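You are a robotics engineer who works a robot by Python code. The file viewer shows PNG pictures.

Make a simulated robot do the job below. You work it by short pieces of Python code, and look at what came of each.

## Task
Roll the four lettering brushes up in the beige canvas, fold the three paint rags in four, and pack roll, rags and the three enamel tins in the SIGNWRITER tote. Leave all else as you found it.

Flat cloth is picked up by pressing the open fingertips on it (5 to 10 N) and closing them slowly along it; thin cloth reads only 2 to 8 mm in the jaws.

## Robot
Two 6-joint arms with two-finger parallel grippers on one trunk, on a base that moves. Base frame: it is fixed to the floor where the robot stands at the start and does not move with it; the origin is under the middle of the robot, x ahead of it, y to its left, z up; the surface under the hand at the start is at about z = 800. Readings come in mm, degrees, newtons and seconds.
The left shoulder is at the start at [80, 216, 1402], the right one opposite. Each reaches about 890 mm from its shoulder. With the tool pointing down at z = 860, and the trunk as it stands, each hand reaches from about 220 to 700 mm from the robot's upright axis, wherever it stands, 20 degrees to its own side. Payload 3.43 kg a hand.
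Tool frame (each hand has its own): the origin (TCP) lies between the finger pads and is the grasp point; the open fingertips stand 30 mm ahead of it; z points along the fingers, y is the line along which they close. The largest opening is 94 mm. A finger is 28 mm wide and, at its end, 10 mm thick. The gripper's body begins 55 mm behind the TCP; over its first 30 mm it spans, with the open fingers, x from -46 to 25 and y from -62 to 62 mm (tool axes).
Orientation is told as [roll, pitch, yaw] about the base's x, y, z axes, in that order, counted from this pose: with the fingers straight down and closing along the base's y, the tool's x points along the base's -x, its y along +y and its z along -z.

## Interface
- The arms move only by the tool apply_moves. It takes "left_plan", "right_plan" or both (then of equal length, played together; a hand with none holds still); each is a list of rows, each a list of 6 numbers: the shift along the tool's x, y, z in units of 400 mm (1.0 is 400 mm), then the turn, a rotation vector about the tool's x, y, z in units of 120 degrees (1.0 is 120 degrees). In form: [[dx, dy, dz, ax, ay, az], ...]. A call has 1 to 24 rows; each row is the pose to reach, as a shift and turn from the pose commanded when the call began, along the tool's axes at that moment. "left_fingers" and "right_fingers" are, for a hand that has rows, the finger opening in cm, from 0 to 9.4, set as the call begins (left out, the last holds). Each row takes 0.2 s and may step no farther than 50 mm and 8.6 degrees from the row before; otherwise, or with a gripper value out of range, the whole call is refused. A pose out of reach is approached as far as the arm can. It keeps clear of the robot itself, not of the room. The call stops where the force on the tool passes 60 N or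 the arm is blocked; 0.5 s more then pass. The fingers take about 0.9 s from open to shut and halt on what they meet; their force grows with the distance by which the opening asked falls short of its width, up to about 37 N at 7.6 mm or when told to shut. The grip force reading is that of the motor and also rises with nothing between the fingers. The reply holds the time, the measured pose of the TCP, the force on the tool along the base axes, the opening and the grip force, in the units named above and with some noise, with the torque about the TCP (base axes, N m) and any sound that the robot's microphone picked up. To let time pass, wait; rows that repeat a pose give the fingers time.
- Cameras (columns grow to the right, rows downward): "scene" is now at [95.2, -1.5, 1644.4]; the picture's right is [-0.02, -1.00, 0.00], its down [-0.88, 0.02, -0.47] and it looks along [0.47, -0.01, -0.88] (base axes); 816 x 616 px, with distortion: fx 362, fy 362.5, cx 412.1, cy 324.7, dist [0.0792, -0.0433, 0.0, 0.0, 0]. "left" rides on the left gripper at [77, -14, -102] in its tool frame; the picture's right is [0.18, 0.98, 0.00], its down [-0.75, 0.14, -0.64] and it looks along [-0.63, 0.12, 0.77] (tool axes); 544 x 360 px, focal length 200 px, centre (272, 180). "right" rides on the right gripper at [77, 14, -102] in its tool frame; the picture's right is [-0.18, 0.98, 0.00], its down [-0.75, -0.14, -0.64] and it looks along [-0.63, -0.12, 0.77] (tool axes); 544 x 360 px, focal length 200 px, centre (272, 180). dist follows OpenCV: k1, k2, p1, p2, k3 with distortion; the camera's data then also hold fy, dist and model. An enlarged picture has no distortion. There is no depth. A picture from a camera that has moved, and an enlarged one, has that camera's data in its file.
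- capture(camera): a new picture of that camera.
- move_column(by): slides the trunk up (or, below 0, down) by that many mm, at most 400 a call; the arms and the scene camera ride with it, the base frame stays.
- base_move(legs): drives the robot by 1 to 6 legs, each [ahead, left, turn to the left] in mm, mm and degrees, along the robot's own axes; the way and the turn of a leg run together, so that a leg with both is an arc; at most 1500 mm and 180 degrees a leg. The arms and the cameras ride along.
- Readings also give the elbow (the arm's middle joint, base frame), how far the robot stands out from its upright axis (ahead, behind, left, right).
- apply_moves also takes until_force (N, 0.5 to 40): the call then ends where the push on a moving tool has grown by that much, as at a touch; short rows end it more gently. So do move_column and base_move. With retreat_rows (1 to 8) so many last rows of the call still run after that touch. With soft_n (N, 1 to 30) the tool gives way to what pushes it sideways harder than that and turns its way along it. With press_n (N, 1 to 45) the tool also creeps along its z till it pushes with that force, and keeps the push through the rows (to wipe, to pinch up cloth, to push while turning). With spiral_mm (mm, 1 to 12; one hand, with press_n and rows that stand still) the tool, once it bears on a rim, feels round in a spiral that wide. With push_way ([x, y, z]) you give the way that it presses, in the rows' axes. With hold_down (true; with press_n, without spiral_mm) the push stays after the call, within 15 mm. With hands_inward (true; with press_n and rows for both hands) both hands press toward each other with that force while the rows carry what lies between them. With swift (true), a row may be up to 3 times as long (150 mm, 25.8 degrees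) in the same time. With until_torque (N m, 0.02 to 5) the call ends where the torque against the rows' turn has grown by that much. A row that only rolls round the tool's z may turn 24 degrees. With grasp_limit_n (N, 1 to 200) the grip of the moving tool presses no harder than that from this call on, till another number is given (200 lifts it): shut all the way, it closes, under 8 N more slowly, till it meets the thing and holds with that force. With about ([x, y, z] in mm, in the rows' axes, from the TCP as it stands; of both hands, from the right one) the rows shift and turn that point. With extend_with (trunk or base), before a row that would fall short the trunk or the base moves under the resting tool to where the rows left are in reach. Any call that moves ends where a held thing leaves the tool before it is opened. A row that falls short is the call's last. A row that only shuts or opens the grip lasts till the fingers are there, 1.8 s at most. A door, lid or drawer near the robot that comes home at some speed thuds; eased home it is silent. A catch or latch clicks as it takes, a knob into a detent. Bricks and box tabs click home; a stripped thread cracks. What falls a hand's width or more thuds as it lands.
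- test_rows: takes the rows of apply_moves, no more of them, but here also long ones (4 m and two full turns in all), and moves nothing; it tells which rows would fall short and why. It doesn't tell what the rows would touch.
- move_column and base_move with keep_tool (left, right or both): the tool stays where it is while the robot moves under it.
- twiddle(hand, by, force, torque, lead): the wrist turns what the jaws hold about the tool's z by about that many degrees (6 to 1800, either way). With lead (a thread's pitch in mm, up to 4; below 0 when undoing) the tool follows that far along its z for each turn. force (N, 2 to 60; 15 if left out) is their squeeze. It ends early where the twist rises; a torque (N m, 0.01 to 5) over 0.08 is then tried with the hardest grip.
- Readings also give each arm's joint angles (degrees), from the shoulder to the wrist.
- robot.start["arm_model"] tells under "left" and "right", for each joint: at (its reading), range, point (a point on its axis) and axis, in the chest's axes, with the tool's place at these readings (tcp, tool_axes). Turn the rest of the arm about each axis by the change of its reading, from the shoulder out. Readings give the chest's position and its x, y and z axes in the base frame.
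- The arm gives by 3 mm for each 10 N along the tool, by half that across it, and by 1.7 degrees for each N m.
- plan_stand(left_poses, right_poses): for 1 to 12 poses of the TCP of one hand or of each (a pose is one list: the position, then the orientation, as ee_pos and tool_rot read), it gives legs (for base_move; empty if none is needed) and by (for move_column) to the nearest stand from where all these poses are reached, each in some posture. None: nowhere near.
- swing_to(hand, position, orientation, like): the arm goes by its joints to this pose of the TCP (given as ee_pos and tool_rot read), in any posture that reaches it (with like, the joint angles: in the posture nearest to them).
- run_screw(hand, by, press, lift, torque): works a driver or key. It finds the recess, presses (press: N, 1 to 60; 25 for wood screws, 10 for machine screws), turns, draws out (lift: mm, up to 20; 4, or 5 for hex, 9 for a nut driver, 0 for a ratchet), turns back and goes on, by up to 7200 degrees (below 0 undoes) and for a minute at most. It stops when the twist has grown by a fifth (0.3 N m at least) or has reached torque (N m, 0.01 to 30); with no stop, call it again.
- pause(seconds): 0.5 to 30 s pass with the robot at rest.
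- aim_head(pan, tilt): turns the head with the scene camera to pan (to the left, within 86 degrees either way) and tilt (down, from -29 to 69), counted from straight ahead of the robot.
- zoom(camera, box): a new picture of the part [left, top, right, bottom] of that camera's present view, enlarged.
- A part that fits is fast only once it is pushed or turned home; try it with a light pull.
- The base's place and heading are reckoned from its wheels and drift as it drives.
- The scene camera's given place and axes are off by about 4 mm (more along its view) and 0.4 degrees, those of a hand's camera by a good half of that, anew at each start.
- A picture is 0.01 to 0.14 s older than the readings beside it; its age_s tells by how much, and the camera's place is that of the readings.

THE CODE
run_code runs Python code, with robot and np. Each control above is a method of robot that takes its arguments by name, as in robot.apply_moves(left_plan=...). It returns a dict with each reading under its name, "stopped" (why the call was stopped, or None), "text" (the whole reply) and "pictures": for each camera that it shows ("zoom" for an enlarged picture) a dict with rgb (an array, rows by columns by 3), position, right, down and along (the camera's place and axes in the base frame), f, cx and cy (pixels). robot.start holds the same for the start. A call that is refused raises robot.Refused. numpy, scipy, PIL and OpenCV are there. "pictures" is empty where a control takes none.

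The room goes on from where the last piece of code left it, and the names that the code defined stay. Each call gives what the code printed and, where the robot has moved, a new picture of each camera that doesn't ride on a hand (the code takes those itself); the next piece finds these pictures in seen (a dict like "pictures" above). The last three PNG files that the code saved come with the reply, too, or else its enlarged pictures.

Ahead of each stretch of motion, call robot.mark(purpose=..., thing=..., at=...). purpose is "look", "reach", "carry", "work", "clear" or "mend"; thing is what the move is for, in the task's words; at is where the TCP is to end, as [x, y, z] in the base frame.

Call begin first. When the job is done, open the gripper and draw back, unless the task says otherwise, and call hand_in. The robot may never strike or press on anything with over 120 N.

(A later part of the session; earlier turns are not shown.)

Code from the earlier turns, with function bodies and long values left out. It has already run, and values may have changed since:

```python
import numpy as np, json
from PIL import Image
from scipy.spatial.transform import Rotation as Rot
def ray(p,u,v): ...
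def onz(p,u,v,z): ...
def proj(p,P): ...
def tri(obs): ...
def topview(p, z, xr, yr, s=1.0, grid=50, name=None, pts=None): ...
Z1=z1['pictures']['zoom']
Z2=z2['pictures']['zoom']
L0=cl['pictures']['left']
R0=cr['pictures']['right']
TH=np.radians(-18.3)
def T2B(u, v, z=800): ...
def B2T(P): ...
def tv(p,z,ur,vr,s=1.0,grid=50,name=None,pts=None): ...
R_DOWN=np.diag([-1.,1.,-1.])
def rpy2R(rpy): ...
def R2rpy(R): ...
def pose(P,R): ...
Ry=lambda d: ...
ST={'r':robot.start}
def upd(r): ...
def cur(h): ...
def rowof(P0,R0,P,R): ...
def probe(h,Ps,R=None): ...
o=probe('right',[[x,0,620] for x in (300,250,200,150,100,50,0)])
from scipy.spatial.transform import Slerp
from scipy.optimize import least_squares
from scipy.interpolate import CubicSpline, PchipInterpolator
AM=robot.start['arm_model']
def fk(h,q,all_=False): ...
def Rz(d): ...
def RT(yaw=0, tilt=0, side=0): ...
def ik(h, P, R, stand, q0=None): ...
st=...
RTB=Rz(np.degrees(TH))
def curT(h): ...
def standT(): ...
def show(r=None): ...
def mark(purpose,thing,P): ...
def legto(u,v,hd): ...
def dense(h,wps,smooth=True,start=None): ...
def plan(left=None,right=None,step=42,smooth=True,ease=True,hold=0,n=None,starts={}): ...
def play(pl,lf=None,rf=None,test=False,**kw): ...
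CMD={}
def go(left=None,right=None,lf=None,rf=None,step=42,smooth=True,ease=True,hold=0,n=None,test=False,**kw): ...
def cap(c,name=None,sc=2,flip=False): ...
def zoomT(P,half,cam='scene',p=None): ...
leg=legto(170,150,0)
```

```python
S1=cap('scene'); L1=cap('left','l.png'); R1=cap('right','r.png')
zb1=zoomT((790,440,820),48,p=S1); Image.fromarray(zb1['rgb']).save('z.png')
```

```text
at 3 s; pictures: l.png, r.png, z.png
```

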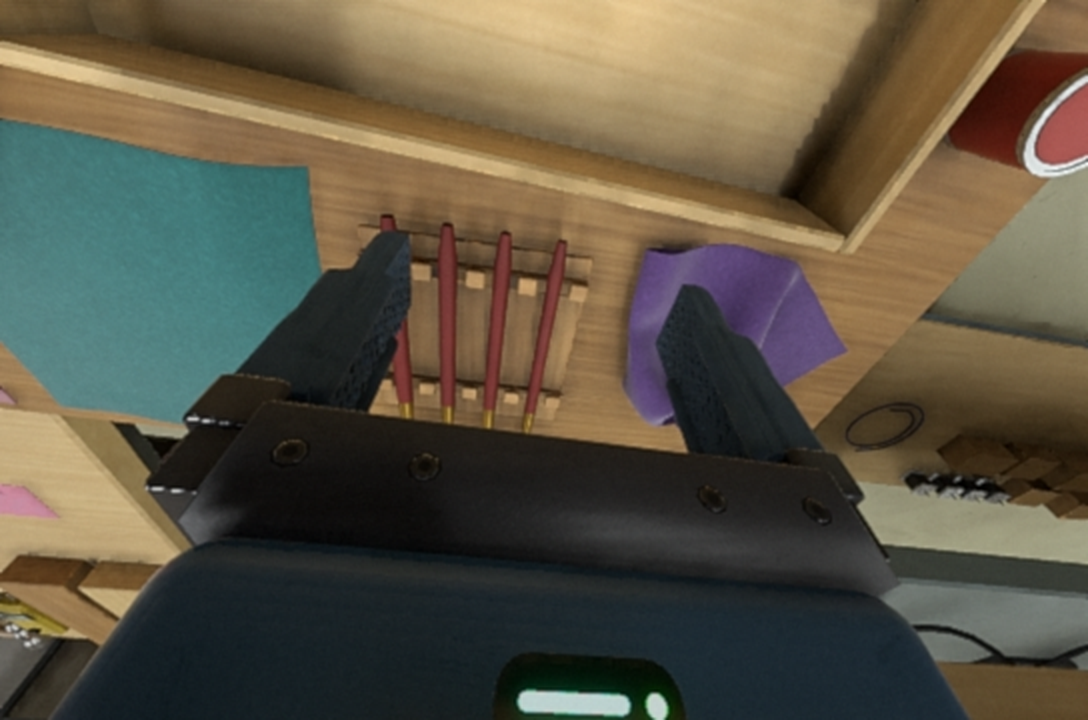

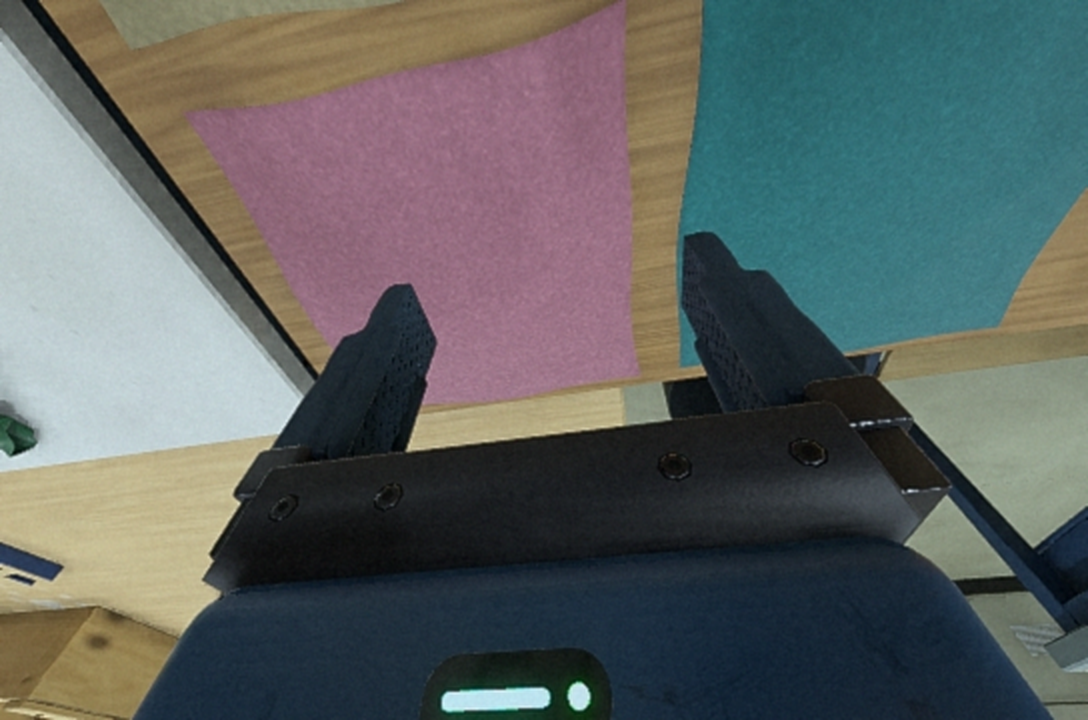

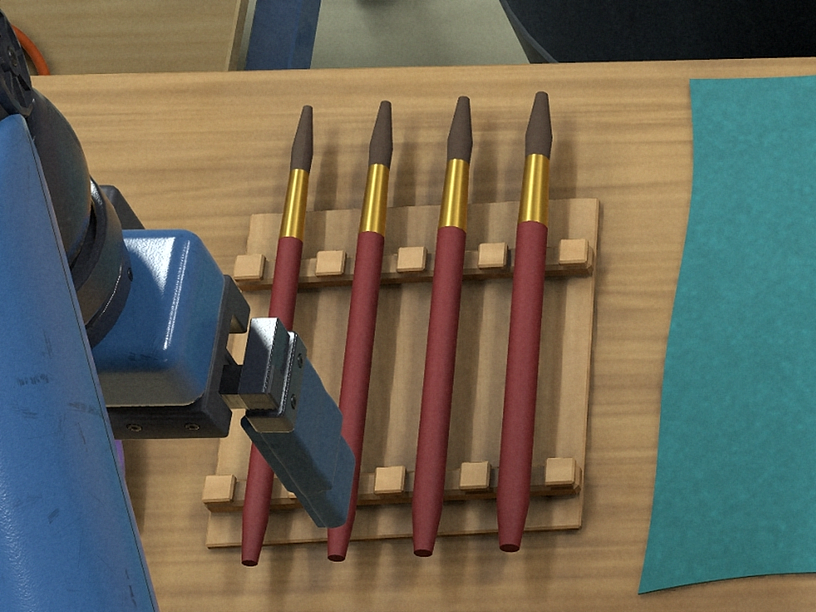

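```python
def corr(p,x):
    # x: 3 shift + 3 rot (deg) in the camera's own axes
    A=np.stack([p['right'],p['down'],p['along']],1).astype(float)
    q=dict(p); q['position']=np.array(p['position'])+A@x[:3]; B=A@Rot.from_rotvec(np.radians(x[3:6])).as_matrix()
    q['right'],q['down'],q['along']=B[:,0],B[:,1],B[:,2]; return q
obs={
 'teal_nl':(1,[('L',L1,308/2,167/2),('S',zb1,638,594)]),
 'teal_fl':(1,[('R',R1,998/2,327/2),('S',zb1,689,79)]),
 'teal_fr':(1,[('R',R1,681/2,367/2),('S',S1,431.5,263)]),
 'pink_fl':(1,[('R',R1,639/2,373/2),('S',S1,444,263)]),
 'pink_nl':(1,[('R',R1,625/2,0),('S',S1,448,341.5)]),
 'purp':(1,[('L',L1,847/2,350/2),('S',S1,183,324)]),
 'b1':(0,[('L',L1,562/2,241/2),('S',zb1,249,562)]),
 'b2':(0,[('L',L1,505/2,233/2),('S',zb1,337,557)]),
 'b3':(0,[('L',L1,447/2,224/2),('S',zb1,423,552)]),
 'b4':(0,[('L',L1,388/2,215/2),('S',zb1,510,547)]),
 'c_fl0':(1,[('S',Z2,327,271),('R',R0,612/2,267/2)]),
 'c_fr0':(1,[('S',Z2,564,333),('R',R0,179/2,209/2)]),
 'p_nl0':(1,[('S',Z2,360,261),('R',R0,556/2,294/2)]),
 'p_nr0':(1,[('S',Z2,564,309),('R',R0,209/2,255/2)]),
 't_nl0':(1,[('S',Z2,147,202),('R',R0,902/2,336/2)]),
 'tab0':(1,[('S',Z1,124,447),('L',L0,885/2,355/2)]),
 'tote0':(0,[('S',Z1,691,303),('R',R0,878/2,327/2),('L',L0,100/2,422/2)]),
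}
def ba(obs,zprior=(801,5)):
    names=list(obs); X0=[]
    for n in names:
        o=obs[n][1][0]; X0.append(onz(o[1],o[2],o[3],801))
    def f(x):
        C={'S':x[0:6],'L':x[6:12],'R':x[12:18]}; zt=x[18]; res=[x[0:3]/np.array([4,4,6]),x[3:6]/.4,x[6:9]/2.3,x[9:12]/.25,x[12:15]/2.3,x[15:18]/.25,[(zt-zprior[0])/zprior[1]]]
        for i,n in enumerate(names):
            P=x[19+3*i:22+3*i]
            if obs[n][0]: res.append([(P[2]-zt)/.5])
            for c,p,u,v in obs[n][1]:
                sig=1.5 if p['f']>500 else .7
                res.append((proj(corr(p,C[c]),P)-[u,v])/sig)
        return np.concatenate(res)
    s=least_squares(f,np.r_[np.zeros(18),801,np.ravel(X0)])
    print('cost',s.cost,'zt',s.x[18]); print(s.x[:18].reshape(3,6).round(2))
    for i,n in enumerate(names): print(n,B2T(s.x[19+3*i:22+3*i]).round(1))
    return {'scene':s.x[0:6],'left':s.x[6:12],'right':s.x[12:18]}
CAL=ba(obs)
zc1=corr(zb1,CAL['scene'])
for a,b in (((249,562),(308,107)),((337,557),(386,102)),((423,552),(464,98)),((510,547),(542,93))):
    print(B2T(onz(zc1,*a,823)).round(1),B2T(onz(zc1,*b,823)).round(1))
```

```text
cost 8.393399701819174 zt 804.87217925504
[[-0.86  2.3   0.74 -0.47 -0.32 -0.14]
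 [ 0.45  0.61 -0.06 -0.04  0.04 -0.01]
 [-0.76 -0.2   0.89  0.01 -0.09  0.05]]
teal_nl [651.4 340.6 804.8]
teal_fl [903.4 337.7 804.8]
teal_fr [900.8  89.7 804.9]
pink_fl [900.9  53.8 804.9]
pink_nl [653.7  55.8 804.9]
purp [714.3 733.3 804.9]
b1 [662.2 491.8 817.5]
b2 [663.1 456.9 819. ]
b3 [663.6 422.8 820.7]
b4 [665.  388.9 820.5]
c_fl0 [625.1  86.6 804.9]
c_fr0 [ 622.8 -203.2  804.9]
p_nl0 [652.2  50.4 804.9]
p_nr0 [ 654.9 -197.4  804.8]
t_nl0 [654.1 335.5 805. ]
tab0 [318.3 754.3 804.8]
tote0 [614.9 246.  863.6]
[659.4 489.6 823. ] [877.5 498.2 823. ]
[660.9 455.5 823. ] [879.6 464.7 823. ]
[662.5 422.1 823. ] [881.1 431.  823. ]
[664.  388.2 823. ] [883.1 397.3 823. ]
at 3 s; pictures: none, as the robot has not moved
```

```python
def capc(c,name=None,sc=2,flip=False): return corr(cap(c,name,sc,flip),CAL[c])
Lw=[((760,392.8,885),RT(2.3))]; Rw=[((680,-200,960),RT(25)),((570,-350,940),RT(60))]
go(Lw,Rw,test=True)
mark('reach','lettering brush 1',(760,392.8,885))
r=go(Lw,Rw,lf=26,rf=45); show()
L2=cap('left','l.png')
```

```text
test 11 every row is in reach
left T [759.1 392.4 885.3] z [-0.  0. -1.] y [-0.03  1.    0.  ] F [0.7 0.  0.1] w 25.6 g 0.1 q [2.7, 25.0, 0.0, 71.9, -0.2, -96.9, -0.8]
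right T [ 568.7 -350.   940.1] z [ 0. -0. -1.] y [-0.87  0.5  -0.  ] F [-0.1 -0.  -1.2] w 44.7 g 0.1 q [42.4, 12.9, 0.0, 99.8, 0.0, -112.4, -102.1]
t 5.6 stand [ 175.   148.9    0.  1402.1] stopped None
["left joints allow a turn about the tool's z of: [170.0, -170.0]", "right joints allow a turn about the tool's z of: [270.0, -70.0]"]
at 6 s; pictures: scene, l.png
```

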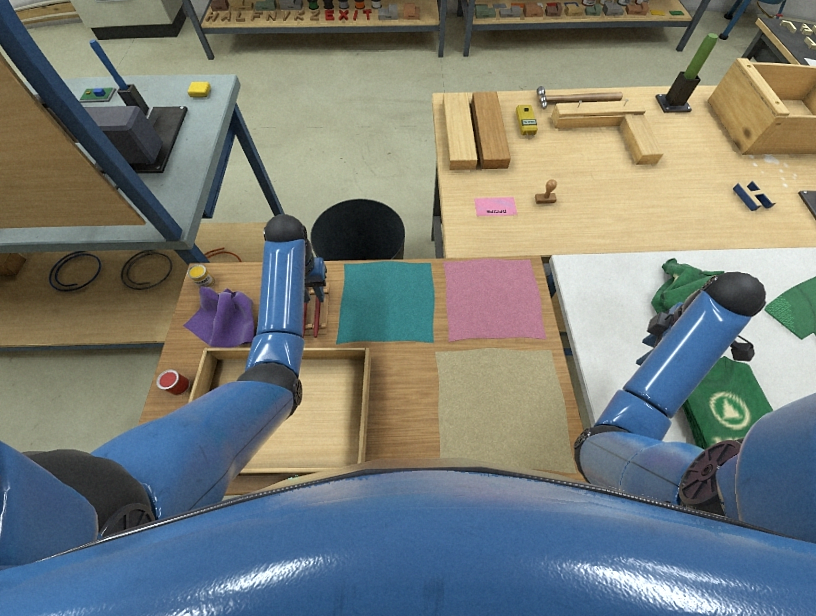

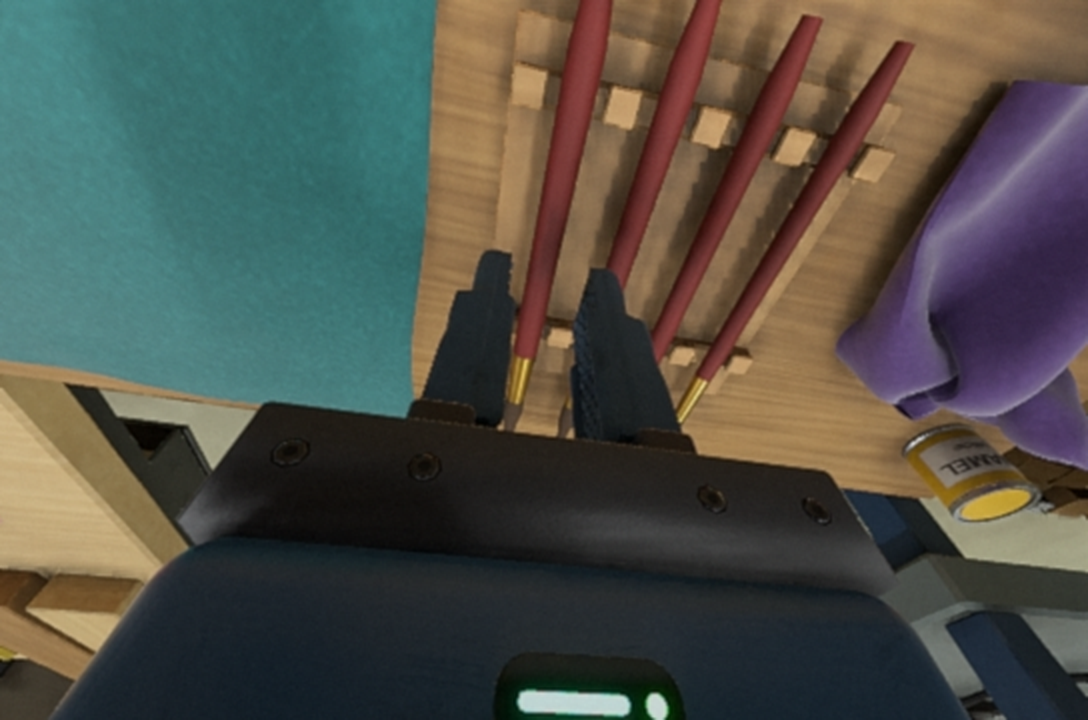

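```python
S2=cap('scene'); zk=zoomT((640,30,803),112,p=S2)
obs.update({
 'b1':(0,[('L',L1,562/2,241/2),('S',zb1,249,562),('L',L2,904/2,42/2)]),
 'b2':(0,[('L',L1,505/2,233/2),('S',zb1,337,557),('L',L2,812/2,16/2)]),
 'f1':(0,[('L',L1,530/2,417/2),('S',zb1,290,240),('L',L2,700/2,379/2)]),
 'f4':(0,[('L',L1,406/2,404/2),('S',zb1,532,226),('L',L2,522/2,358/2)]),
 'peg1':(0,[('L',L1,578/2,293/2),('S',zb1,218,488),('L',L2,875/2,165/2)]),
 'peg3':(0,[('L',L1,474/2,278/2),('S',zb1,389,479),('L',L2,712/2,129/2)]),
 'peg4':(0,[('L',L1,422/2,271/2),('S',zb1,475,474),('L',L2,622/2,108/2)]),
 'teal_fl':(1,[('R',R1,998/2,327/2),('S',zb1,689,79),('L',L2,412/2,410/2)]),
})
CAL=ba(obs)
tv(corr(zk,CAL['scene']),804,(320,940),(-260,360),s=1.6,name='t.png')
tv(corr(L2,CAL['left']),820,(640,860),(330,560),s=4,grid=20,name='t2.png')
```

```text
cost 56.93365391093532 zt 802.7820238081565
[[-2.52 -0.77 -6.86 -0.69 -0.19  0.21]
 [ 1.03  0.29  1.28 -0.23  0.24 -0.03]
 [-2.09 -0.29  0.58  0.07 -0.3   0.15]]
teal_nl [652.7 342.4 802.8]
teal_fl [904.2 336.3 802.7]
teal_fr [902.   87.7 802.8]
pink_fl [902.   51.4 802.8]
pink_nl [653.   54.5 802.8]
purp [717.  738.1 802.8]
b1 [661.6 492.8 821.2]
b2 [662.7 458.4 822.1]
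b3 [664.1 424.7 821.6]
b4 [665.9 390.8 820.4]
c_fl0 [626.   84.8 802.8]
c_fr0 [ 622.8 -207.7  802.8]
p_nl0 [653.2  48.2 802.8]
p_nr0 [ 655.1 -201.9  802.7]
t_nl0 [656.2 335.4 802.9]
tab0 [319.4 760.5 802.7]
tote0 [617.5 247.  860.8]
f1 [813.  497.7 822.6]
f4 [816.9 395.8 824.2]
peg1 [695.4 511.  820.7]
peg3 [698.3 443.3 819.5]
peg4 [699.9 409.2 818. ]
at 6 s; pictures: t.png, t2.png
```

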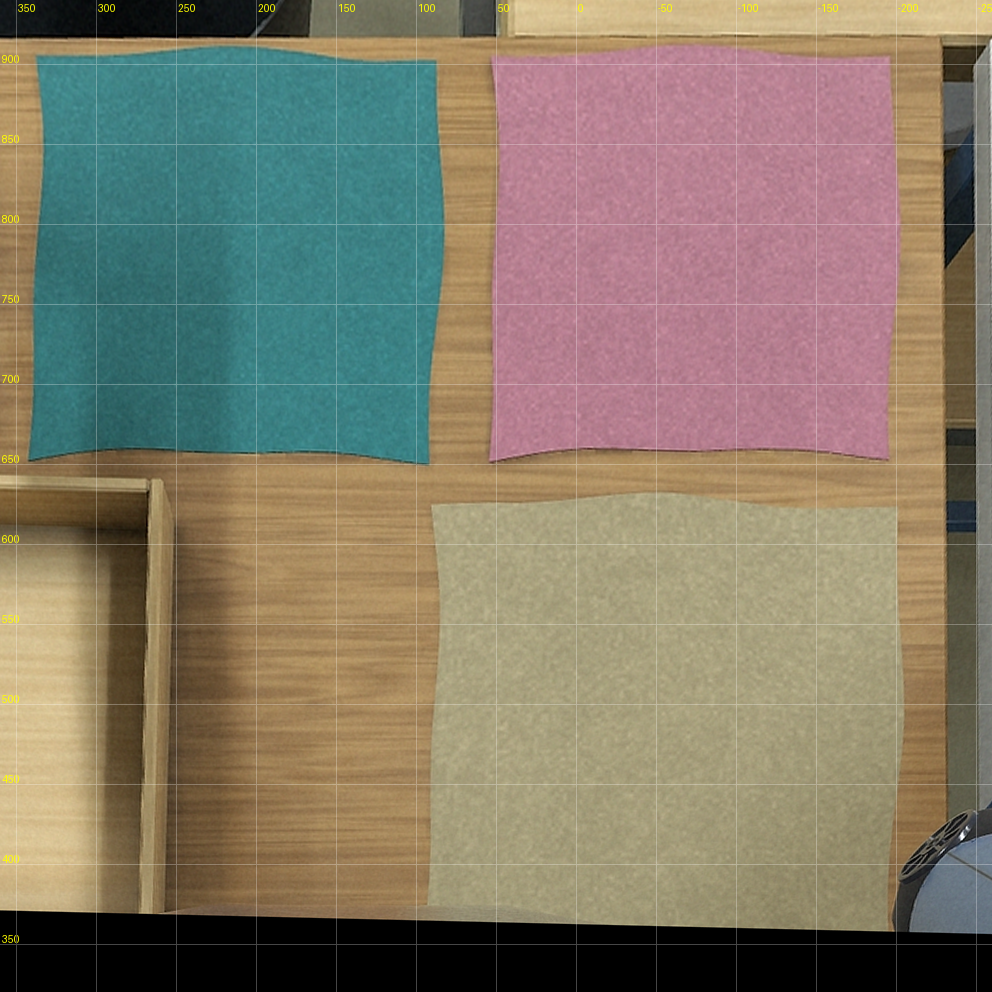

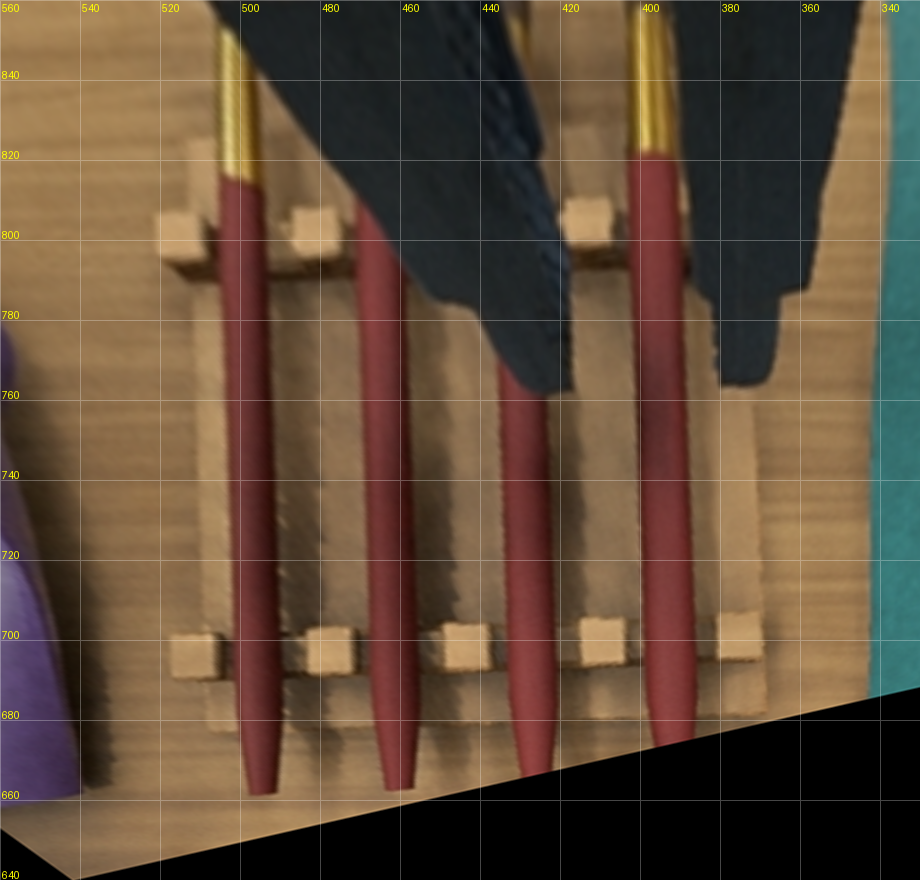

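```python
def grip(h,w,lim=None,**kw):
    hs=[h] if isinstance(h,str) else h
    a={}
    for x in hs: a[x+'_plan']=[[0]*6]; a[x+'_fingers']=w/10
    if lim: a['grasp_limit_n']=lim
    return upd(robot.apply_moves(**a,**kw))
mark('reach','lettering brush 1',(760,395.5,846))
r=go([((760,395.5,865),RT(2)),((760,395.5,846),RT(2))],step=14); show()
r=grip('left',0,18); show()
L3=cap('left','l.png')
```

```text
left T [760.4 394.9 846.2] z [-0.   -0.01 -1.  ] y [-0.04  1.   -0.01] F [0.4 0.6 1.1] w 25.6 g 0.1 q [3.2, 25.7, 0.0, 63.7, 0.3, -89.5, -0.7]
right T [ 569.  -349.7  940.1] z [ 0. -0. -1.] y [-0.86  0.5  -0.  ] F [-0.2  0.2 -1.2] w 44.7 g 0.1 q [42.3, 12.9, 0.0, 99.8, -0.1, -112.4, -102.0]
t 6.7 stand [ 175.   148.9    0.  1402.1] stopped None
["left joints allow a turn about the tool's z of: [170.0, -170.0]"]
left T [760.2 395.4 846.7] z [ 0. -0. -1.] y [-0.04  1.   -0.  ] F [0.1 0.  0.6] w 11.7 g 15.4 q [3.2, 25.5, 0.0, 64.1, 0.2, -89.5, -0.9]
right T [ 568.9 -349.8  940.1] z [ 0. -0. -1.] y [-0.86  0.5  -0.  ] F [-0.2  0.3 -1.2] w 44.7 g 0.1 q [42.3, 12.9, 0.0, 99.8, -0.1, -112.4, -102.0]
t 8.2 stand [ 175.   148.9    0.  1402.1] stopped None
["left joints allow a turn about the tool's z of: [170.0, -170.0]"]
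at 8 s; pictures: scene, l.png
```

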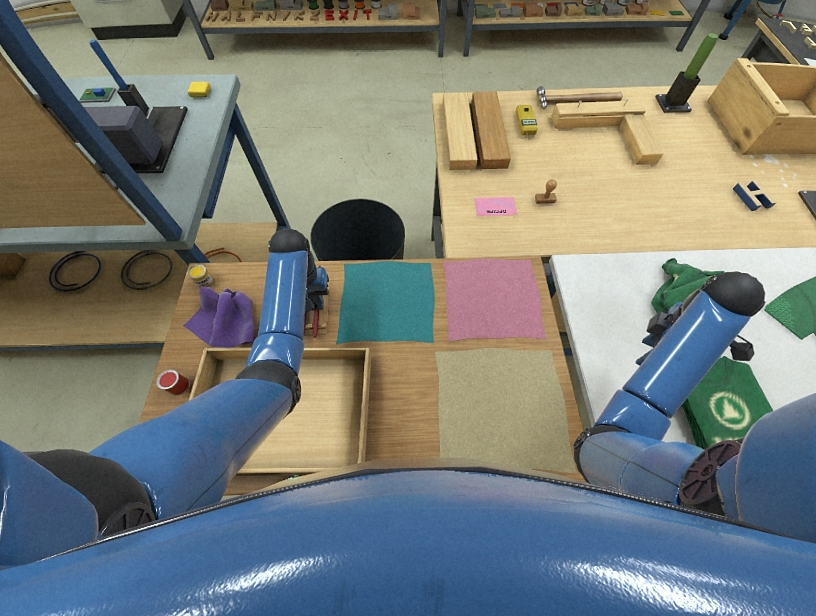

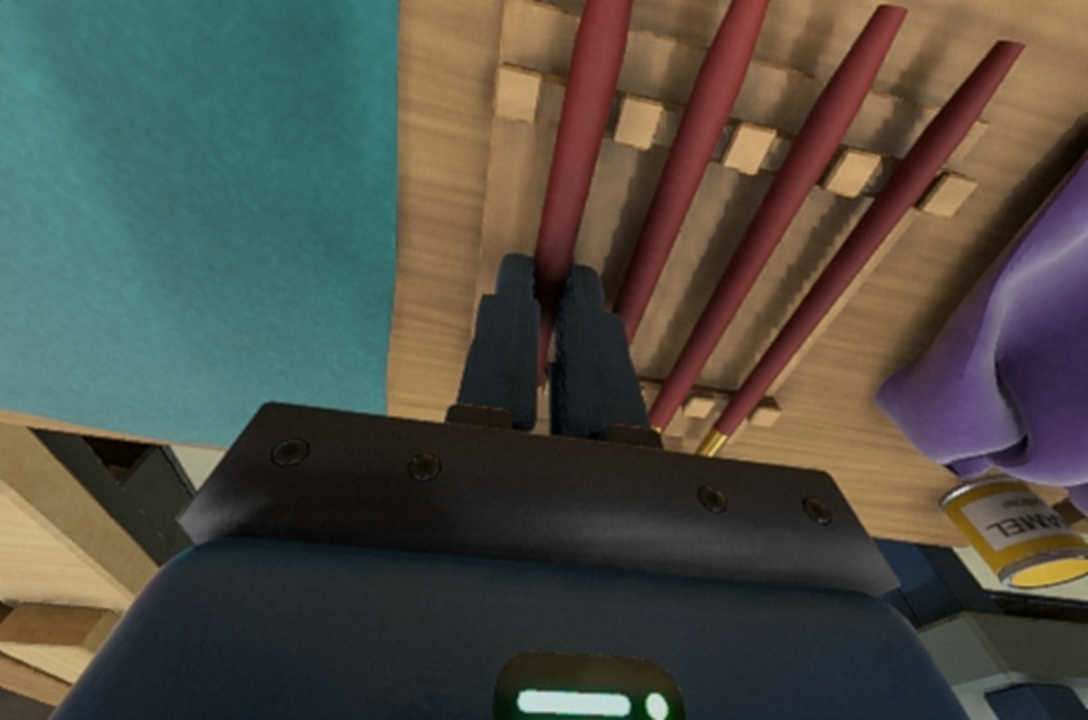

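```python
W=[((760,393,885),RT(2)),((735,300,915),RT(-18)),((610,60,905),RT(-72)),((544,-38,868),RT(-90)),((542,-40,845),RT(-90))]
go(W,test=True)
mark('carry','lettering brush 1',(542,-40,836))
r=go(W); show()
if not r['stopped']:
    r=go([((542,-40,829),RT(-90))],n=8,ease=False,until_force=5); show()
L4=cap('left','l.png')
```

```text
test 16 every row is in reach
left T [541.3 -39.4 844.1] z [ 0. -0. -1.] y [ 1. -0.  0.] F [0.8 0.9 1.6] w 11.7 g 15.9 q [-54.9, 23.7, 0.0, 66.5, -0.1, -90.0, -35.3]
right T [ 569.2 -350.4  940. ] z [ 0. -0. -1.] y [-0.86  0.5  -0.  ] F [ 0.   0.3 -0.9] w 44.7 g 0.0 q [42.3, 13.0, 0.0, 99.7, -0.1, -112.4, -102.1]
t 11.9 stand [ 175.1  148.9    0.  1402.1] stopped None
["left joints allow a turn about the tool's z of: [130.0, -200.0]"]
STOPPED stopped in row 7 (left hand): the force on the tool changed by as much as was asked; the commanded pose now lies on the row's line, as far along as the tool got
left T [541.8 -40.7 834.6] z [ 0. -0. -1.] y [1. 0. 0.] F [0.3 1.9 3.1] w 11.7 g 15.1 q [-54.9, 24.2, 0.0, 63.9, -0.1, -88.0, -35.2]
right T [ 569.1 -350.4  939.9] z [ 0. -0. -1.] y [-0.86  0.5  -0.  ] F [-0.1  0.3 -1.1] w 44.7 g 0.0 q [42.3, 13.0, 0.0, 99.7, -0.1, -112.4, -102.1]
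t 13.8 stand [ 175.1  148.9    0.  1402.1] stopped stopped in row 7 (left hand): the force on the tool changed by as much as was asked; the commanded pose now lies on the row's line, as far along as the tool got
["left joints allow a turn about the tool's z of: [130.0, -200.0]", "stopped in row 7 (left hand): the force on the tool changed by as much as was asked; the commanded pose now lies on the row's line, as far along as the tool got"]
at 14 s; pictures: scene, l.png
```

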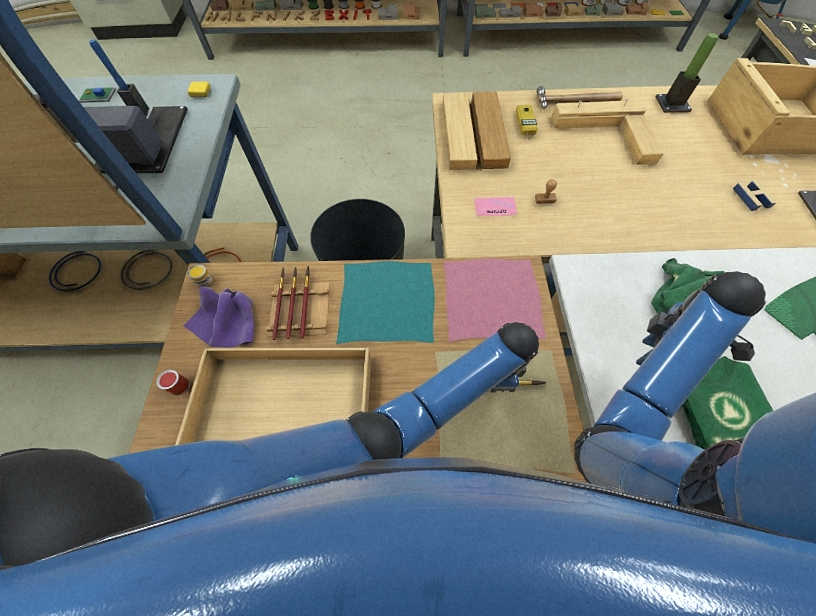

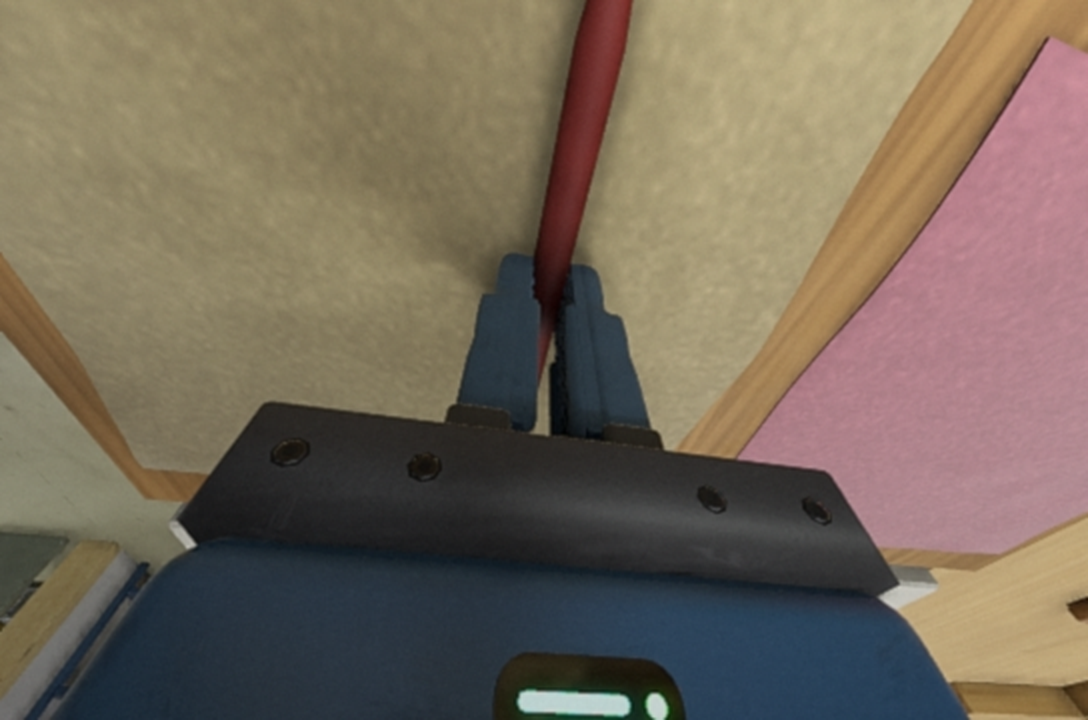

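```python
def fetch(i,v):
    P,_=curT('left')
    W=[((P[0],P[1],865),RT(-90)),((630,90,905),RT(-64)),((740,v-60,905),RT(-10)),((760,v-2,878),RT(2)),((760,v,858),RT(2))]
    mark('reach','lettering brush %d'%i,(760,v,846))
    pl=plan(W); pl['left']+=[(np.array([760,v,z]),RT(2)) for z in (850,846)]
    r=play(pl,lf=24)
    return r
mark('clear','lettering brush 1',(542,-40,865))
r=go([((542,-40,835.6),RT(-90))],lf=22,n=1,hold=2)
r=fetch(2,429.5); show()
L5=cap('left','l.png'); zk=zoomT((520,-55,803),60); Image.fromarray(zk['rgb']).save('z.png')
```

```text
left T [760.6 429.4 848.3] z [ 0.01  0.01 -1.  ] y [-0.03  1.    0.01] F [ 0.3 -0.1  2.2] w 24.8 g 0.0 q [6.8, 26.0, 0.0, 63.6, -0.2, -89.2, -4.9]
right T [ 569.  -350.4  940.1] z [ 0. -0. -1.] y [-0.86  0.5  -0.  ] F [-0.1  0.1 -1.4] w 44.7 g 0.2 q [42.3, 13.0, 0.0, 99.7, -0.1, -112.4, -102.1]
t 18.9 stand [ 175.   148.9    0.  1402.1] stopped None
["left joints allow a turn about the tool's z of: [160.0, -170.0]"]
at 19 s; pictures: scene, l.png, z.png
```

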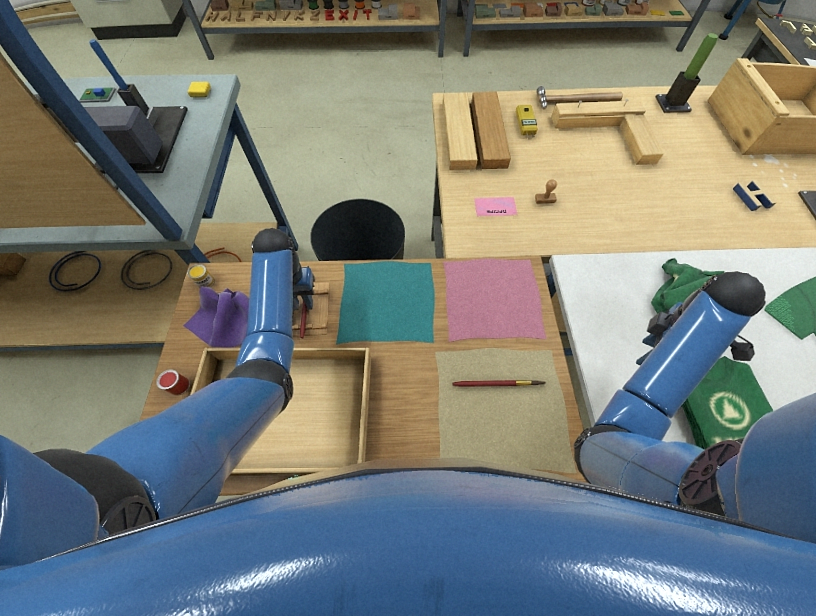

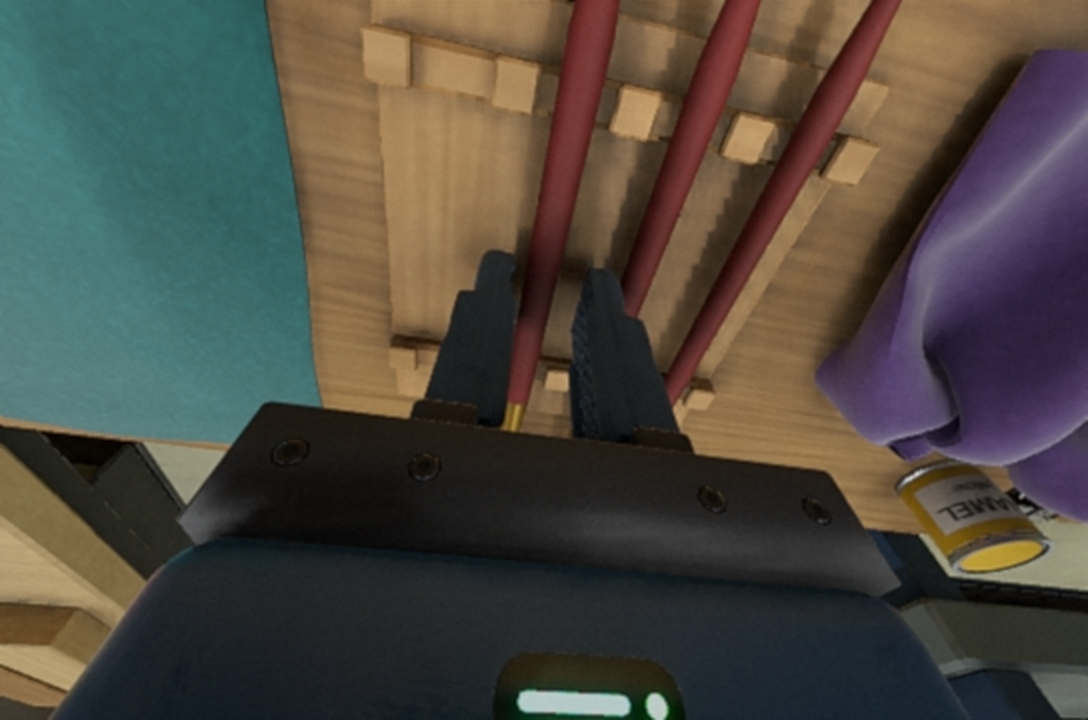

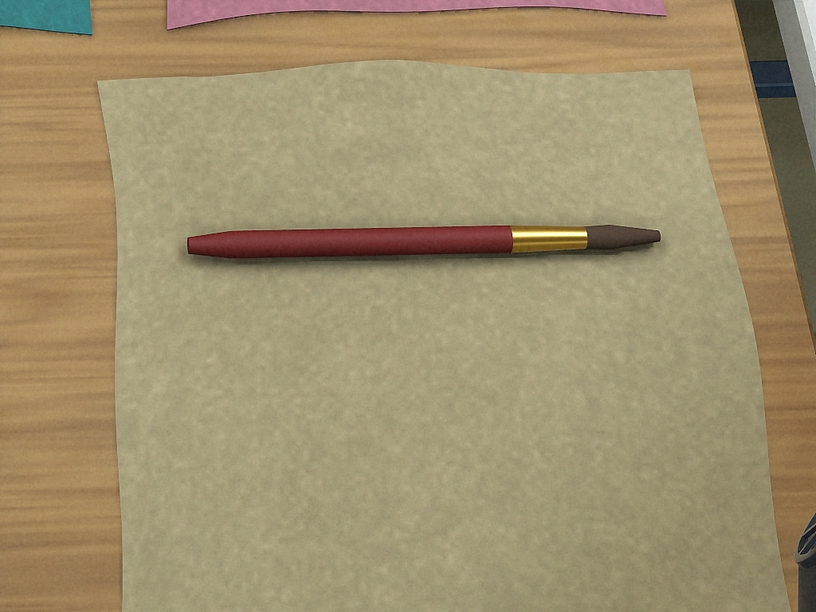

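```python
zz=corr(zk,CAL['scene']); print(B2T(onz(zz,187,245,808.5)),B2T(onz(zz,661,236,808.5)))
def cmd(h): return CMD[h] if CMD.get(h) is not None else curT(h)
def play(pl,lf=None,rf=None,test=False,**kw):
    N=len(next(iter(pl.values()))); nch=int(np.ceil(N/24)); sz=int(np.ceil(N/nch)); r=None
    if test:
        a={h+'_plan':[rowof(*cmd(h),p,R) for p,R in [pl[h][i] for i in np.unique(np.linspace(0,N-1,min(N,24)).round().astype(int))]] for h in pl}
        o=robot.test_rows(**a); print('test',N,o['text']); return o
    for c in range(nch):
        a={h+'_plan':[rowof(*cmd(h),p,R) for p,R in pl[h][c*sz:(c+1)*sz]] for h in pl}
        if lf is not None and 'left' in pl: a['left_fingers']=lf/10
        if rf is not None and 'right' in pl: a['right_fingers']=rf/10
        r=upd(robot.apply_moves(**a,**kw))
        for h in pl:
            last=pl[h][c*sz:(c+1)*sz][-1]
            off=np.linalg.norm(curT(h)[0]-last[0])
            CMD[h]=None if (r['stopped'] or 'press_n' in kw or 'soft_n' in kw or off>8) else (np.array(last[0],float),last[1])
            if off>8 and not r['stopped']: print('OFF',h,off)
        if r['stopped']: print('STOPPED',r['stopped']); break
    return r
def go(left=None,right=None,lf=None,rf=None,step=42,smooth=True,ease=True,hold=0,n=None,test=False,**kw):
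    return play(plan(left,right,step,smooth,ease,hold,n,starts={h:cmd(h) for h in ('left','right')}),lf,rf,test,**kw)
def mk(left=None,right=None,step=42,smooth=True,ease=True,hold=0,n=None,after=None):
    st={h:(after[h][-1] if after and h in after else cmd(h)) for h in ('left','right')}
    p=plan(left,right,step,smooth,ease,hold,n,starts=st)
    return {h:(after[h] if after else [])+p[h] for h in p}
def show(r=None,hs=('left','right')):
    r=r or ST['r']
    for h in hs:
        P,R=curT(h)
        print(h,'T',P.round(1),'z',R[:,2].round(2),'y',R[:,1].round(2),'F',(RTB.T@np.array(r[h+'_force'])).round(1),'w',r[h+'_width'],'g',r[h+'_grasp_force'],'q',r[h+'_joint angles'])
    print('t',r['time'],'stand',np.round(standT(),1))
    ex=[l for l in r['text'].split('\n') if not any(l.startswith(k) for k in ('time','left_','right_','trunk travel','robot x','stands out','chest','head pan','left joints allow','right joints allow'))]
    if ex: print(ex)
CMD['left']=(np.array([760,429.5,846.]),RT(2))
def lay(i,v,u0,u1,z):
    W=[((760,v-2,885),RT(2)),((735,v-100,915),RT(-18)),((600,60,905),RT(-72)),((u0+1,-38,868),RT(-90)),((u0,-40,850),RT(-90))]
    mark('carry','lettering brush %d'%i,(u1,-40,z))
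    pl=mk(W); pl=mk([((u0,-40,z+2),RT(-90)),((u1,-40,z),RT(-90))] if u1!=u0 else [((u0,-40,z),RT(-90))],step=6,ease=False,after=pl)
    return play(pl)
r=grip('left',0,18); show(hs=['left'])
if 8<r['left_width']<14:
    r=lay(2,429.5,516,516,835.6); show(hs=['left'])
L6=cap('left','l.png')
```

```text
[538.39995489  53.11560821 808.5       ] [ 537.26268314 -169.31295574  808.5       ]
left T [760.2 429.2 848.7] z [ 0.01  0.01 -1.  ] y [-0.03  1.    0.01] F [0.1 0.1 2.8] w 10.7 g 15.0 q [6.8, 25.9, 0.0, 63.8, -0.3, -89.4, -4.9]
t 20.3 stand [ 175.   148.9    0.  1402.1]
OFF left 29.78231078765713
left T [518.1 -37.4 865.2] z [ 0.  0. -1.] y [1.   0.01 0.  ] F [-0.7  2.   2.5] w 10.7 g 15.1 q [-57.0, 20.9, 0.0, 74.6, -0.2, -95.6, -32.6]
t 24.1 stand [ 175.1  148.9    0.  1402.1]
["left hand out of reach, approached as far as the arm can: row 17 (row 17: the arm would meet the robot's body; short by 16.0 mm and 0.0 degrees)"]
at 24 s; pictures: scene, l.png
```

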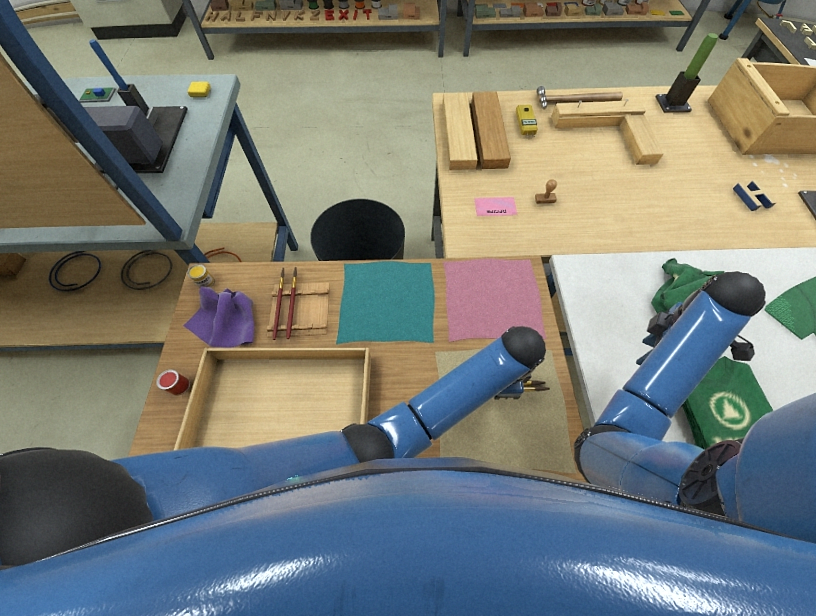

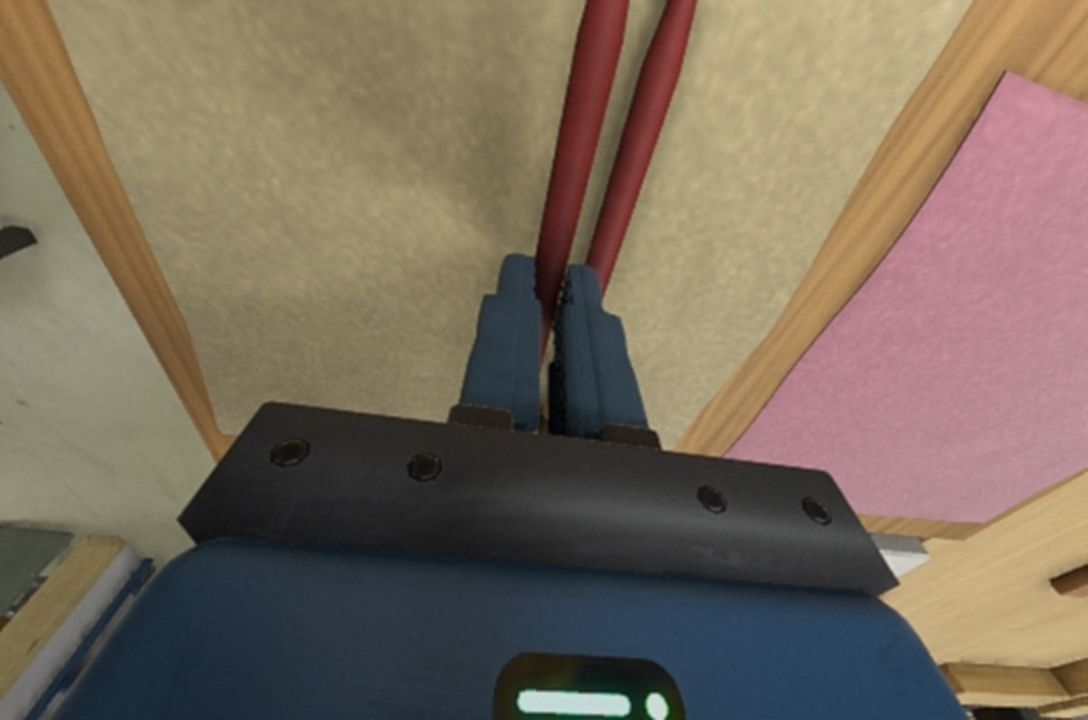

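```python
def blend(h,w=.5):
    if CMD.get(h) is None: return
    P,R=curT(h); P0,R0_=CMD[h]
    CMD[h]=(P0+(P-P0)*max(w,.7), Rot.from_rotvec(Rot.from_matrix(R@R0_.T).as_rotvec()*w).as_matrix()@R0_)
def drive(u,v,hd,keep=None):
    kw={'keep_tool':keep} if keep else {}
    r=upd(robot.base_move(legs=[legto(u,v,hd)],**kw)); CMD.clear()
    if r['stopped']: print('STOPPED',r['stopped'])
    return r
mark('carry','lettering brush 2',(516,-40,837))
r=drive(125,149,0,keep='left'); show(hs=['left']); print(r['stands out'])
go([((516,-40,838),RT(-90))],step=8,test=True)
go([((490,-40,838),RT(-90))],step=8,test=True)
r=go([((516,-40,837.5),RT(-90))],step=7); show(hs=['left'])
L6=cap('left','l.png')
```

```text
left T [518.5 -37.5 865.4] z [ 0.  0. -1.] y [1.   0.01 0.  ] F [-1.4  1.2  2.6] w 10.7 g 15.7 q [-52.3, 26.3, 0.0, 66.2, -0.2, -92.6, -37.3]
t 25.9 stand [ 126.2  152.5    0.  1402.1]
[450.0, 400.0, 380.0, 590.0]
test 4 every row is in reach
test 6 every row is in reach
left T [515.7 -40.  837.7] z [-0.  0. -1.] y [ 1. -0.  0.] F [-1.5  0.3  2.7] w 10.7 g 15.8 q [-52.6, 27.2, 0.0, 59.7, -0.1, -87.1, -37.4]
t 27.3 stand [ 126.2  152.5    0.  1402.1]
at 27 s; pictures: scene, l.png
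```

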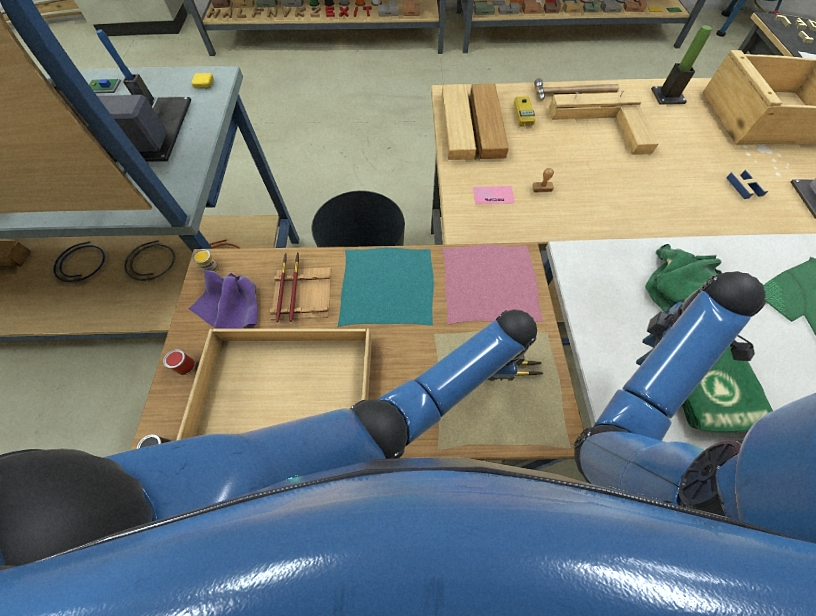

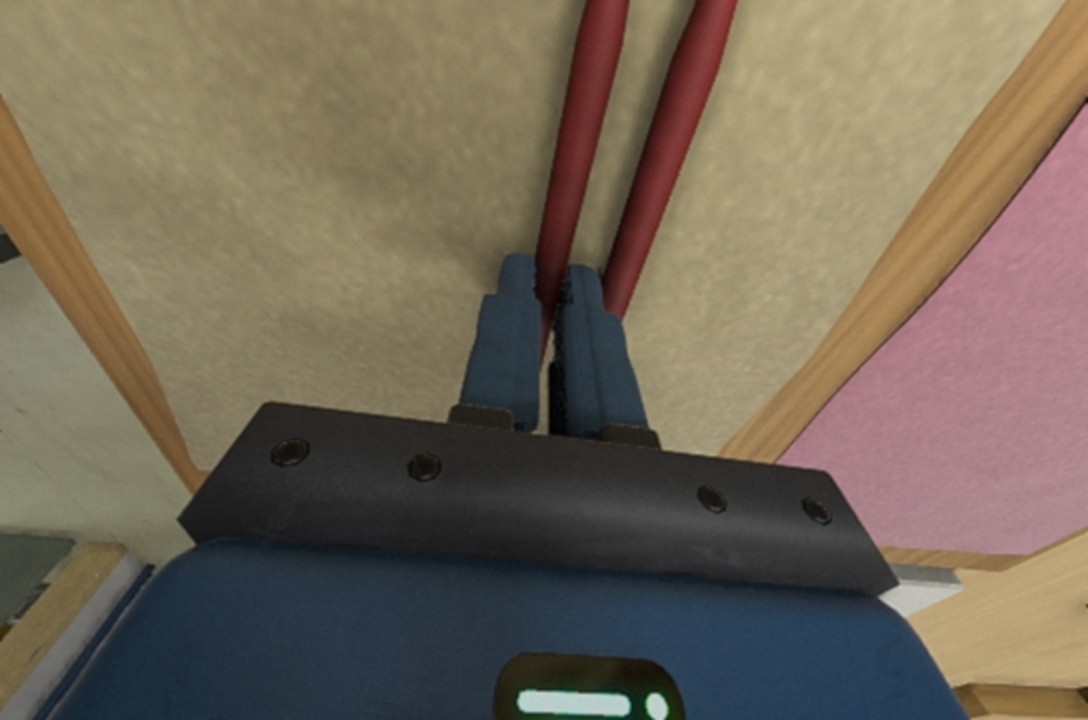

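```python
_play=play
def play(pl,lf=None,rf=None,test=False,**kw):
    r=_play(pl,lf,rf,test,**kw)
    if not test:
        for h in pl:
            if np.linalg.norm(r[h+'_force'])<5: blend(h)
    return r
def fetch(i,v):
    P,_=cmd('left')
    W=[((P[0],P[1],865),RT(-90)),((620,90,905),RT(-64)),((740,v-60,905),RT(-10)),((760,v-2,880),RT(2)),((760,v,866),RT(2))]
    mark('reach','lettering brush %d'%i,(760,v,846))
    return go(W,lf=24)
def brushv(p,v,z=820):
    # centre of the red handle near v, at u=715 and 735
    I=np.array(tv(p,z,(712,738),(v-17,v+17),s=4,grid=0)).astype(float)
    m=(I[...,0]>1.55*I[...,1])&(I[...,2]>0.8*I[...,1])
    c=np.nonzero(m)[1]; return v+17-(c.mean()+.5)/4, m.sum(1).mean()/4
print(brushv(corr(L2,CAL['left']),395),brushv(corr(L3,CAL['left']),395),brushv(corr(L5,CAL['left']),429),brushv(corr(L5,CAL['left']),463))
mark('clear','lettering brush 2',(516,-40,865))
r=grip('left',17)
r=fetch(3,463.5); show(hs=['left'])
L7=capc('left','l.png'); print(brushv(L7,463),brushv(L7,497))
zk=zoomT((520,-55,803),60); Image.fromarray(zk['rgb']).save('z.png')
```

```text
(np.float64(393.40810580204777), np.float64(10.564903846153847)) (np.float64(395.0979295955489), np.float64(11.233173076923077)) (np.float64(427.3857753572265), np.float64(10.26201923076923)) (np.float64(462.38054353704706), np.float64(8.889423076923077))
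left T [759.1 464.1 867. ] z [ 0. -0. -1.] y [-0.04  1.   -0.  ] F [-0.3  0.3  2. ] w 23.7 g 0.1 q [9.9, 37.6, 0.0, 47.2, 0.2, -84.6, -7.8]
t 32.2 stand [ 126.1  152.5    0.  1402.1]
(np.float64(461.1933014685508), np.float64(8.67548076923077)) (np.float64(495.7189086294416), np.float64(7.576923076923077))
at 32 s; pictures: scene, l.png, z.png
```

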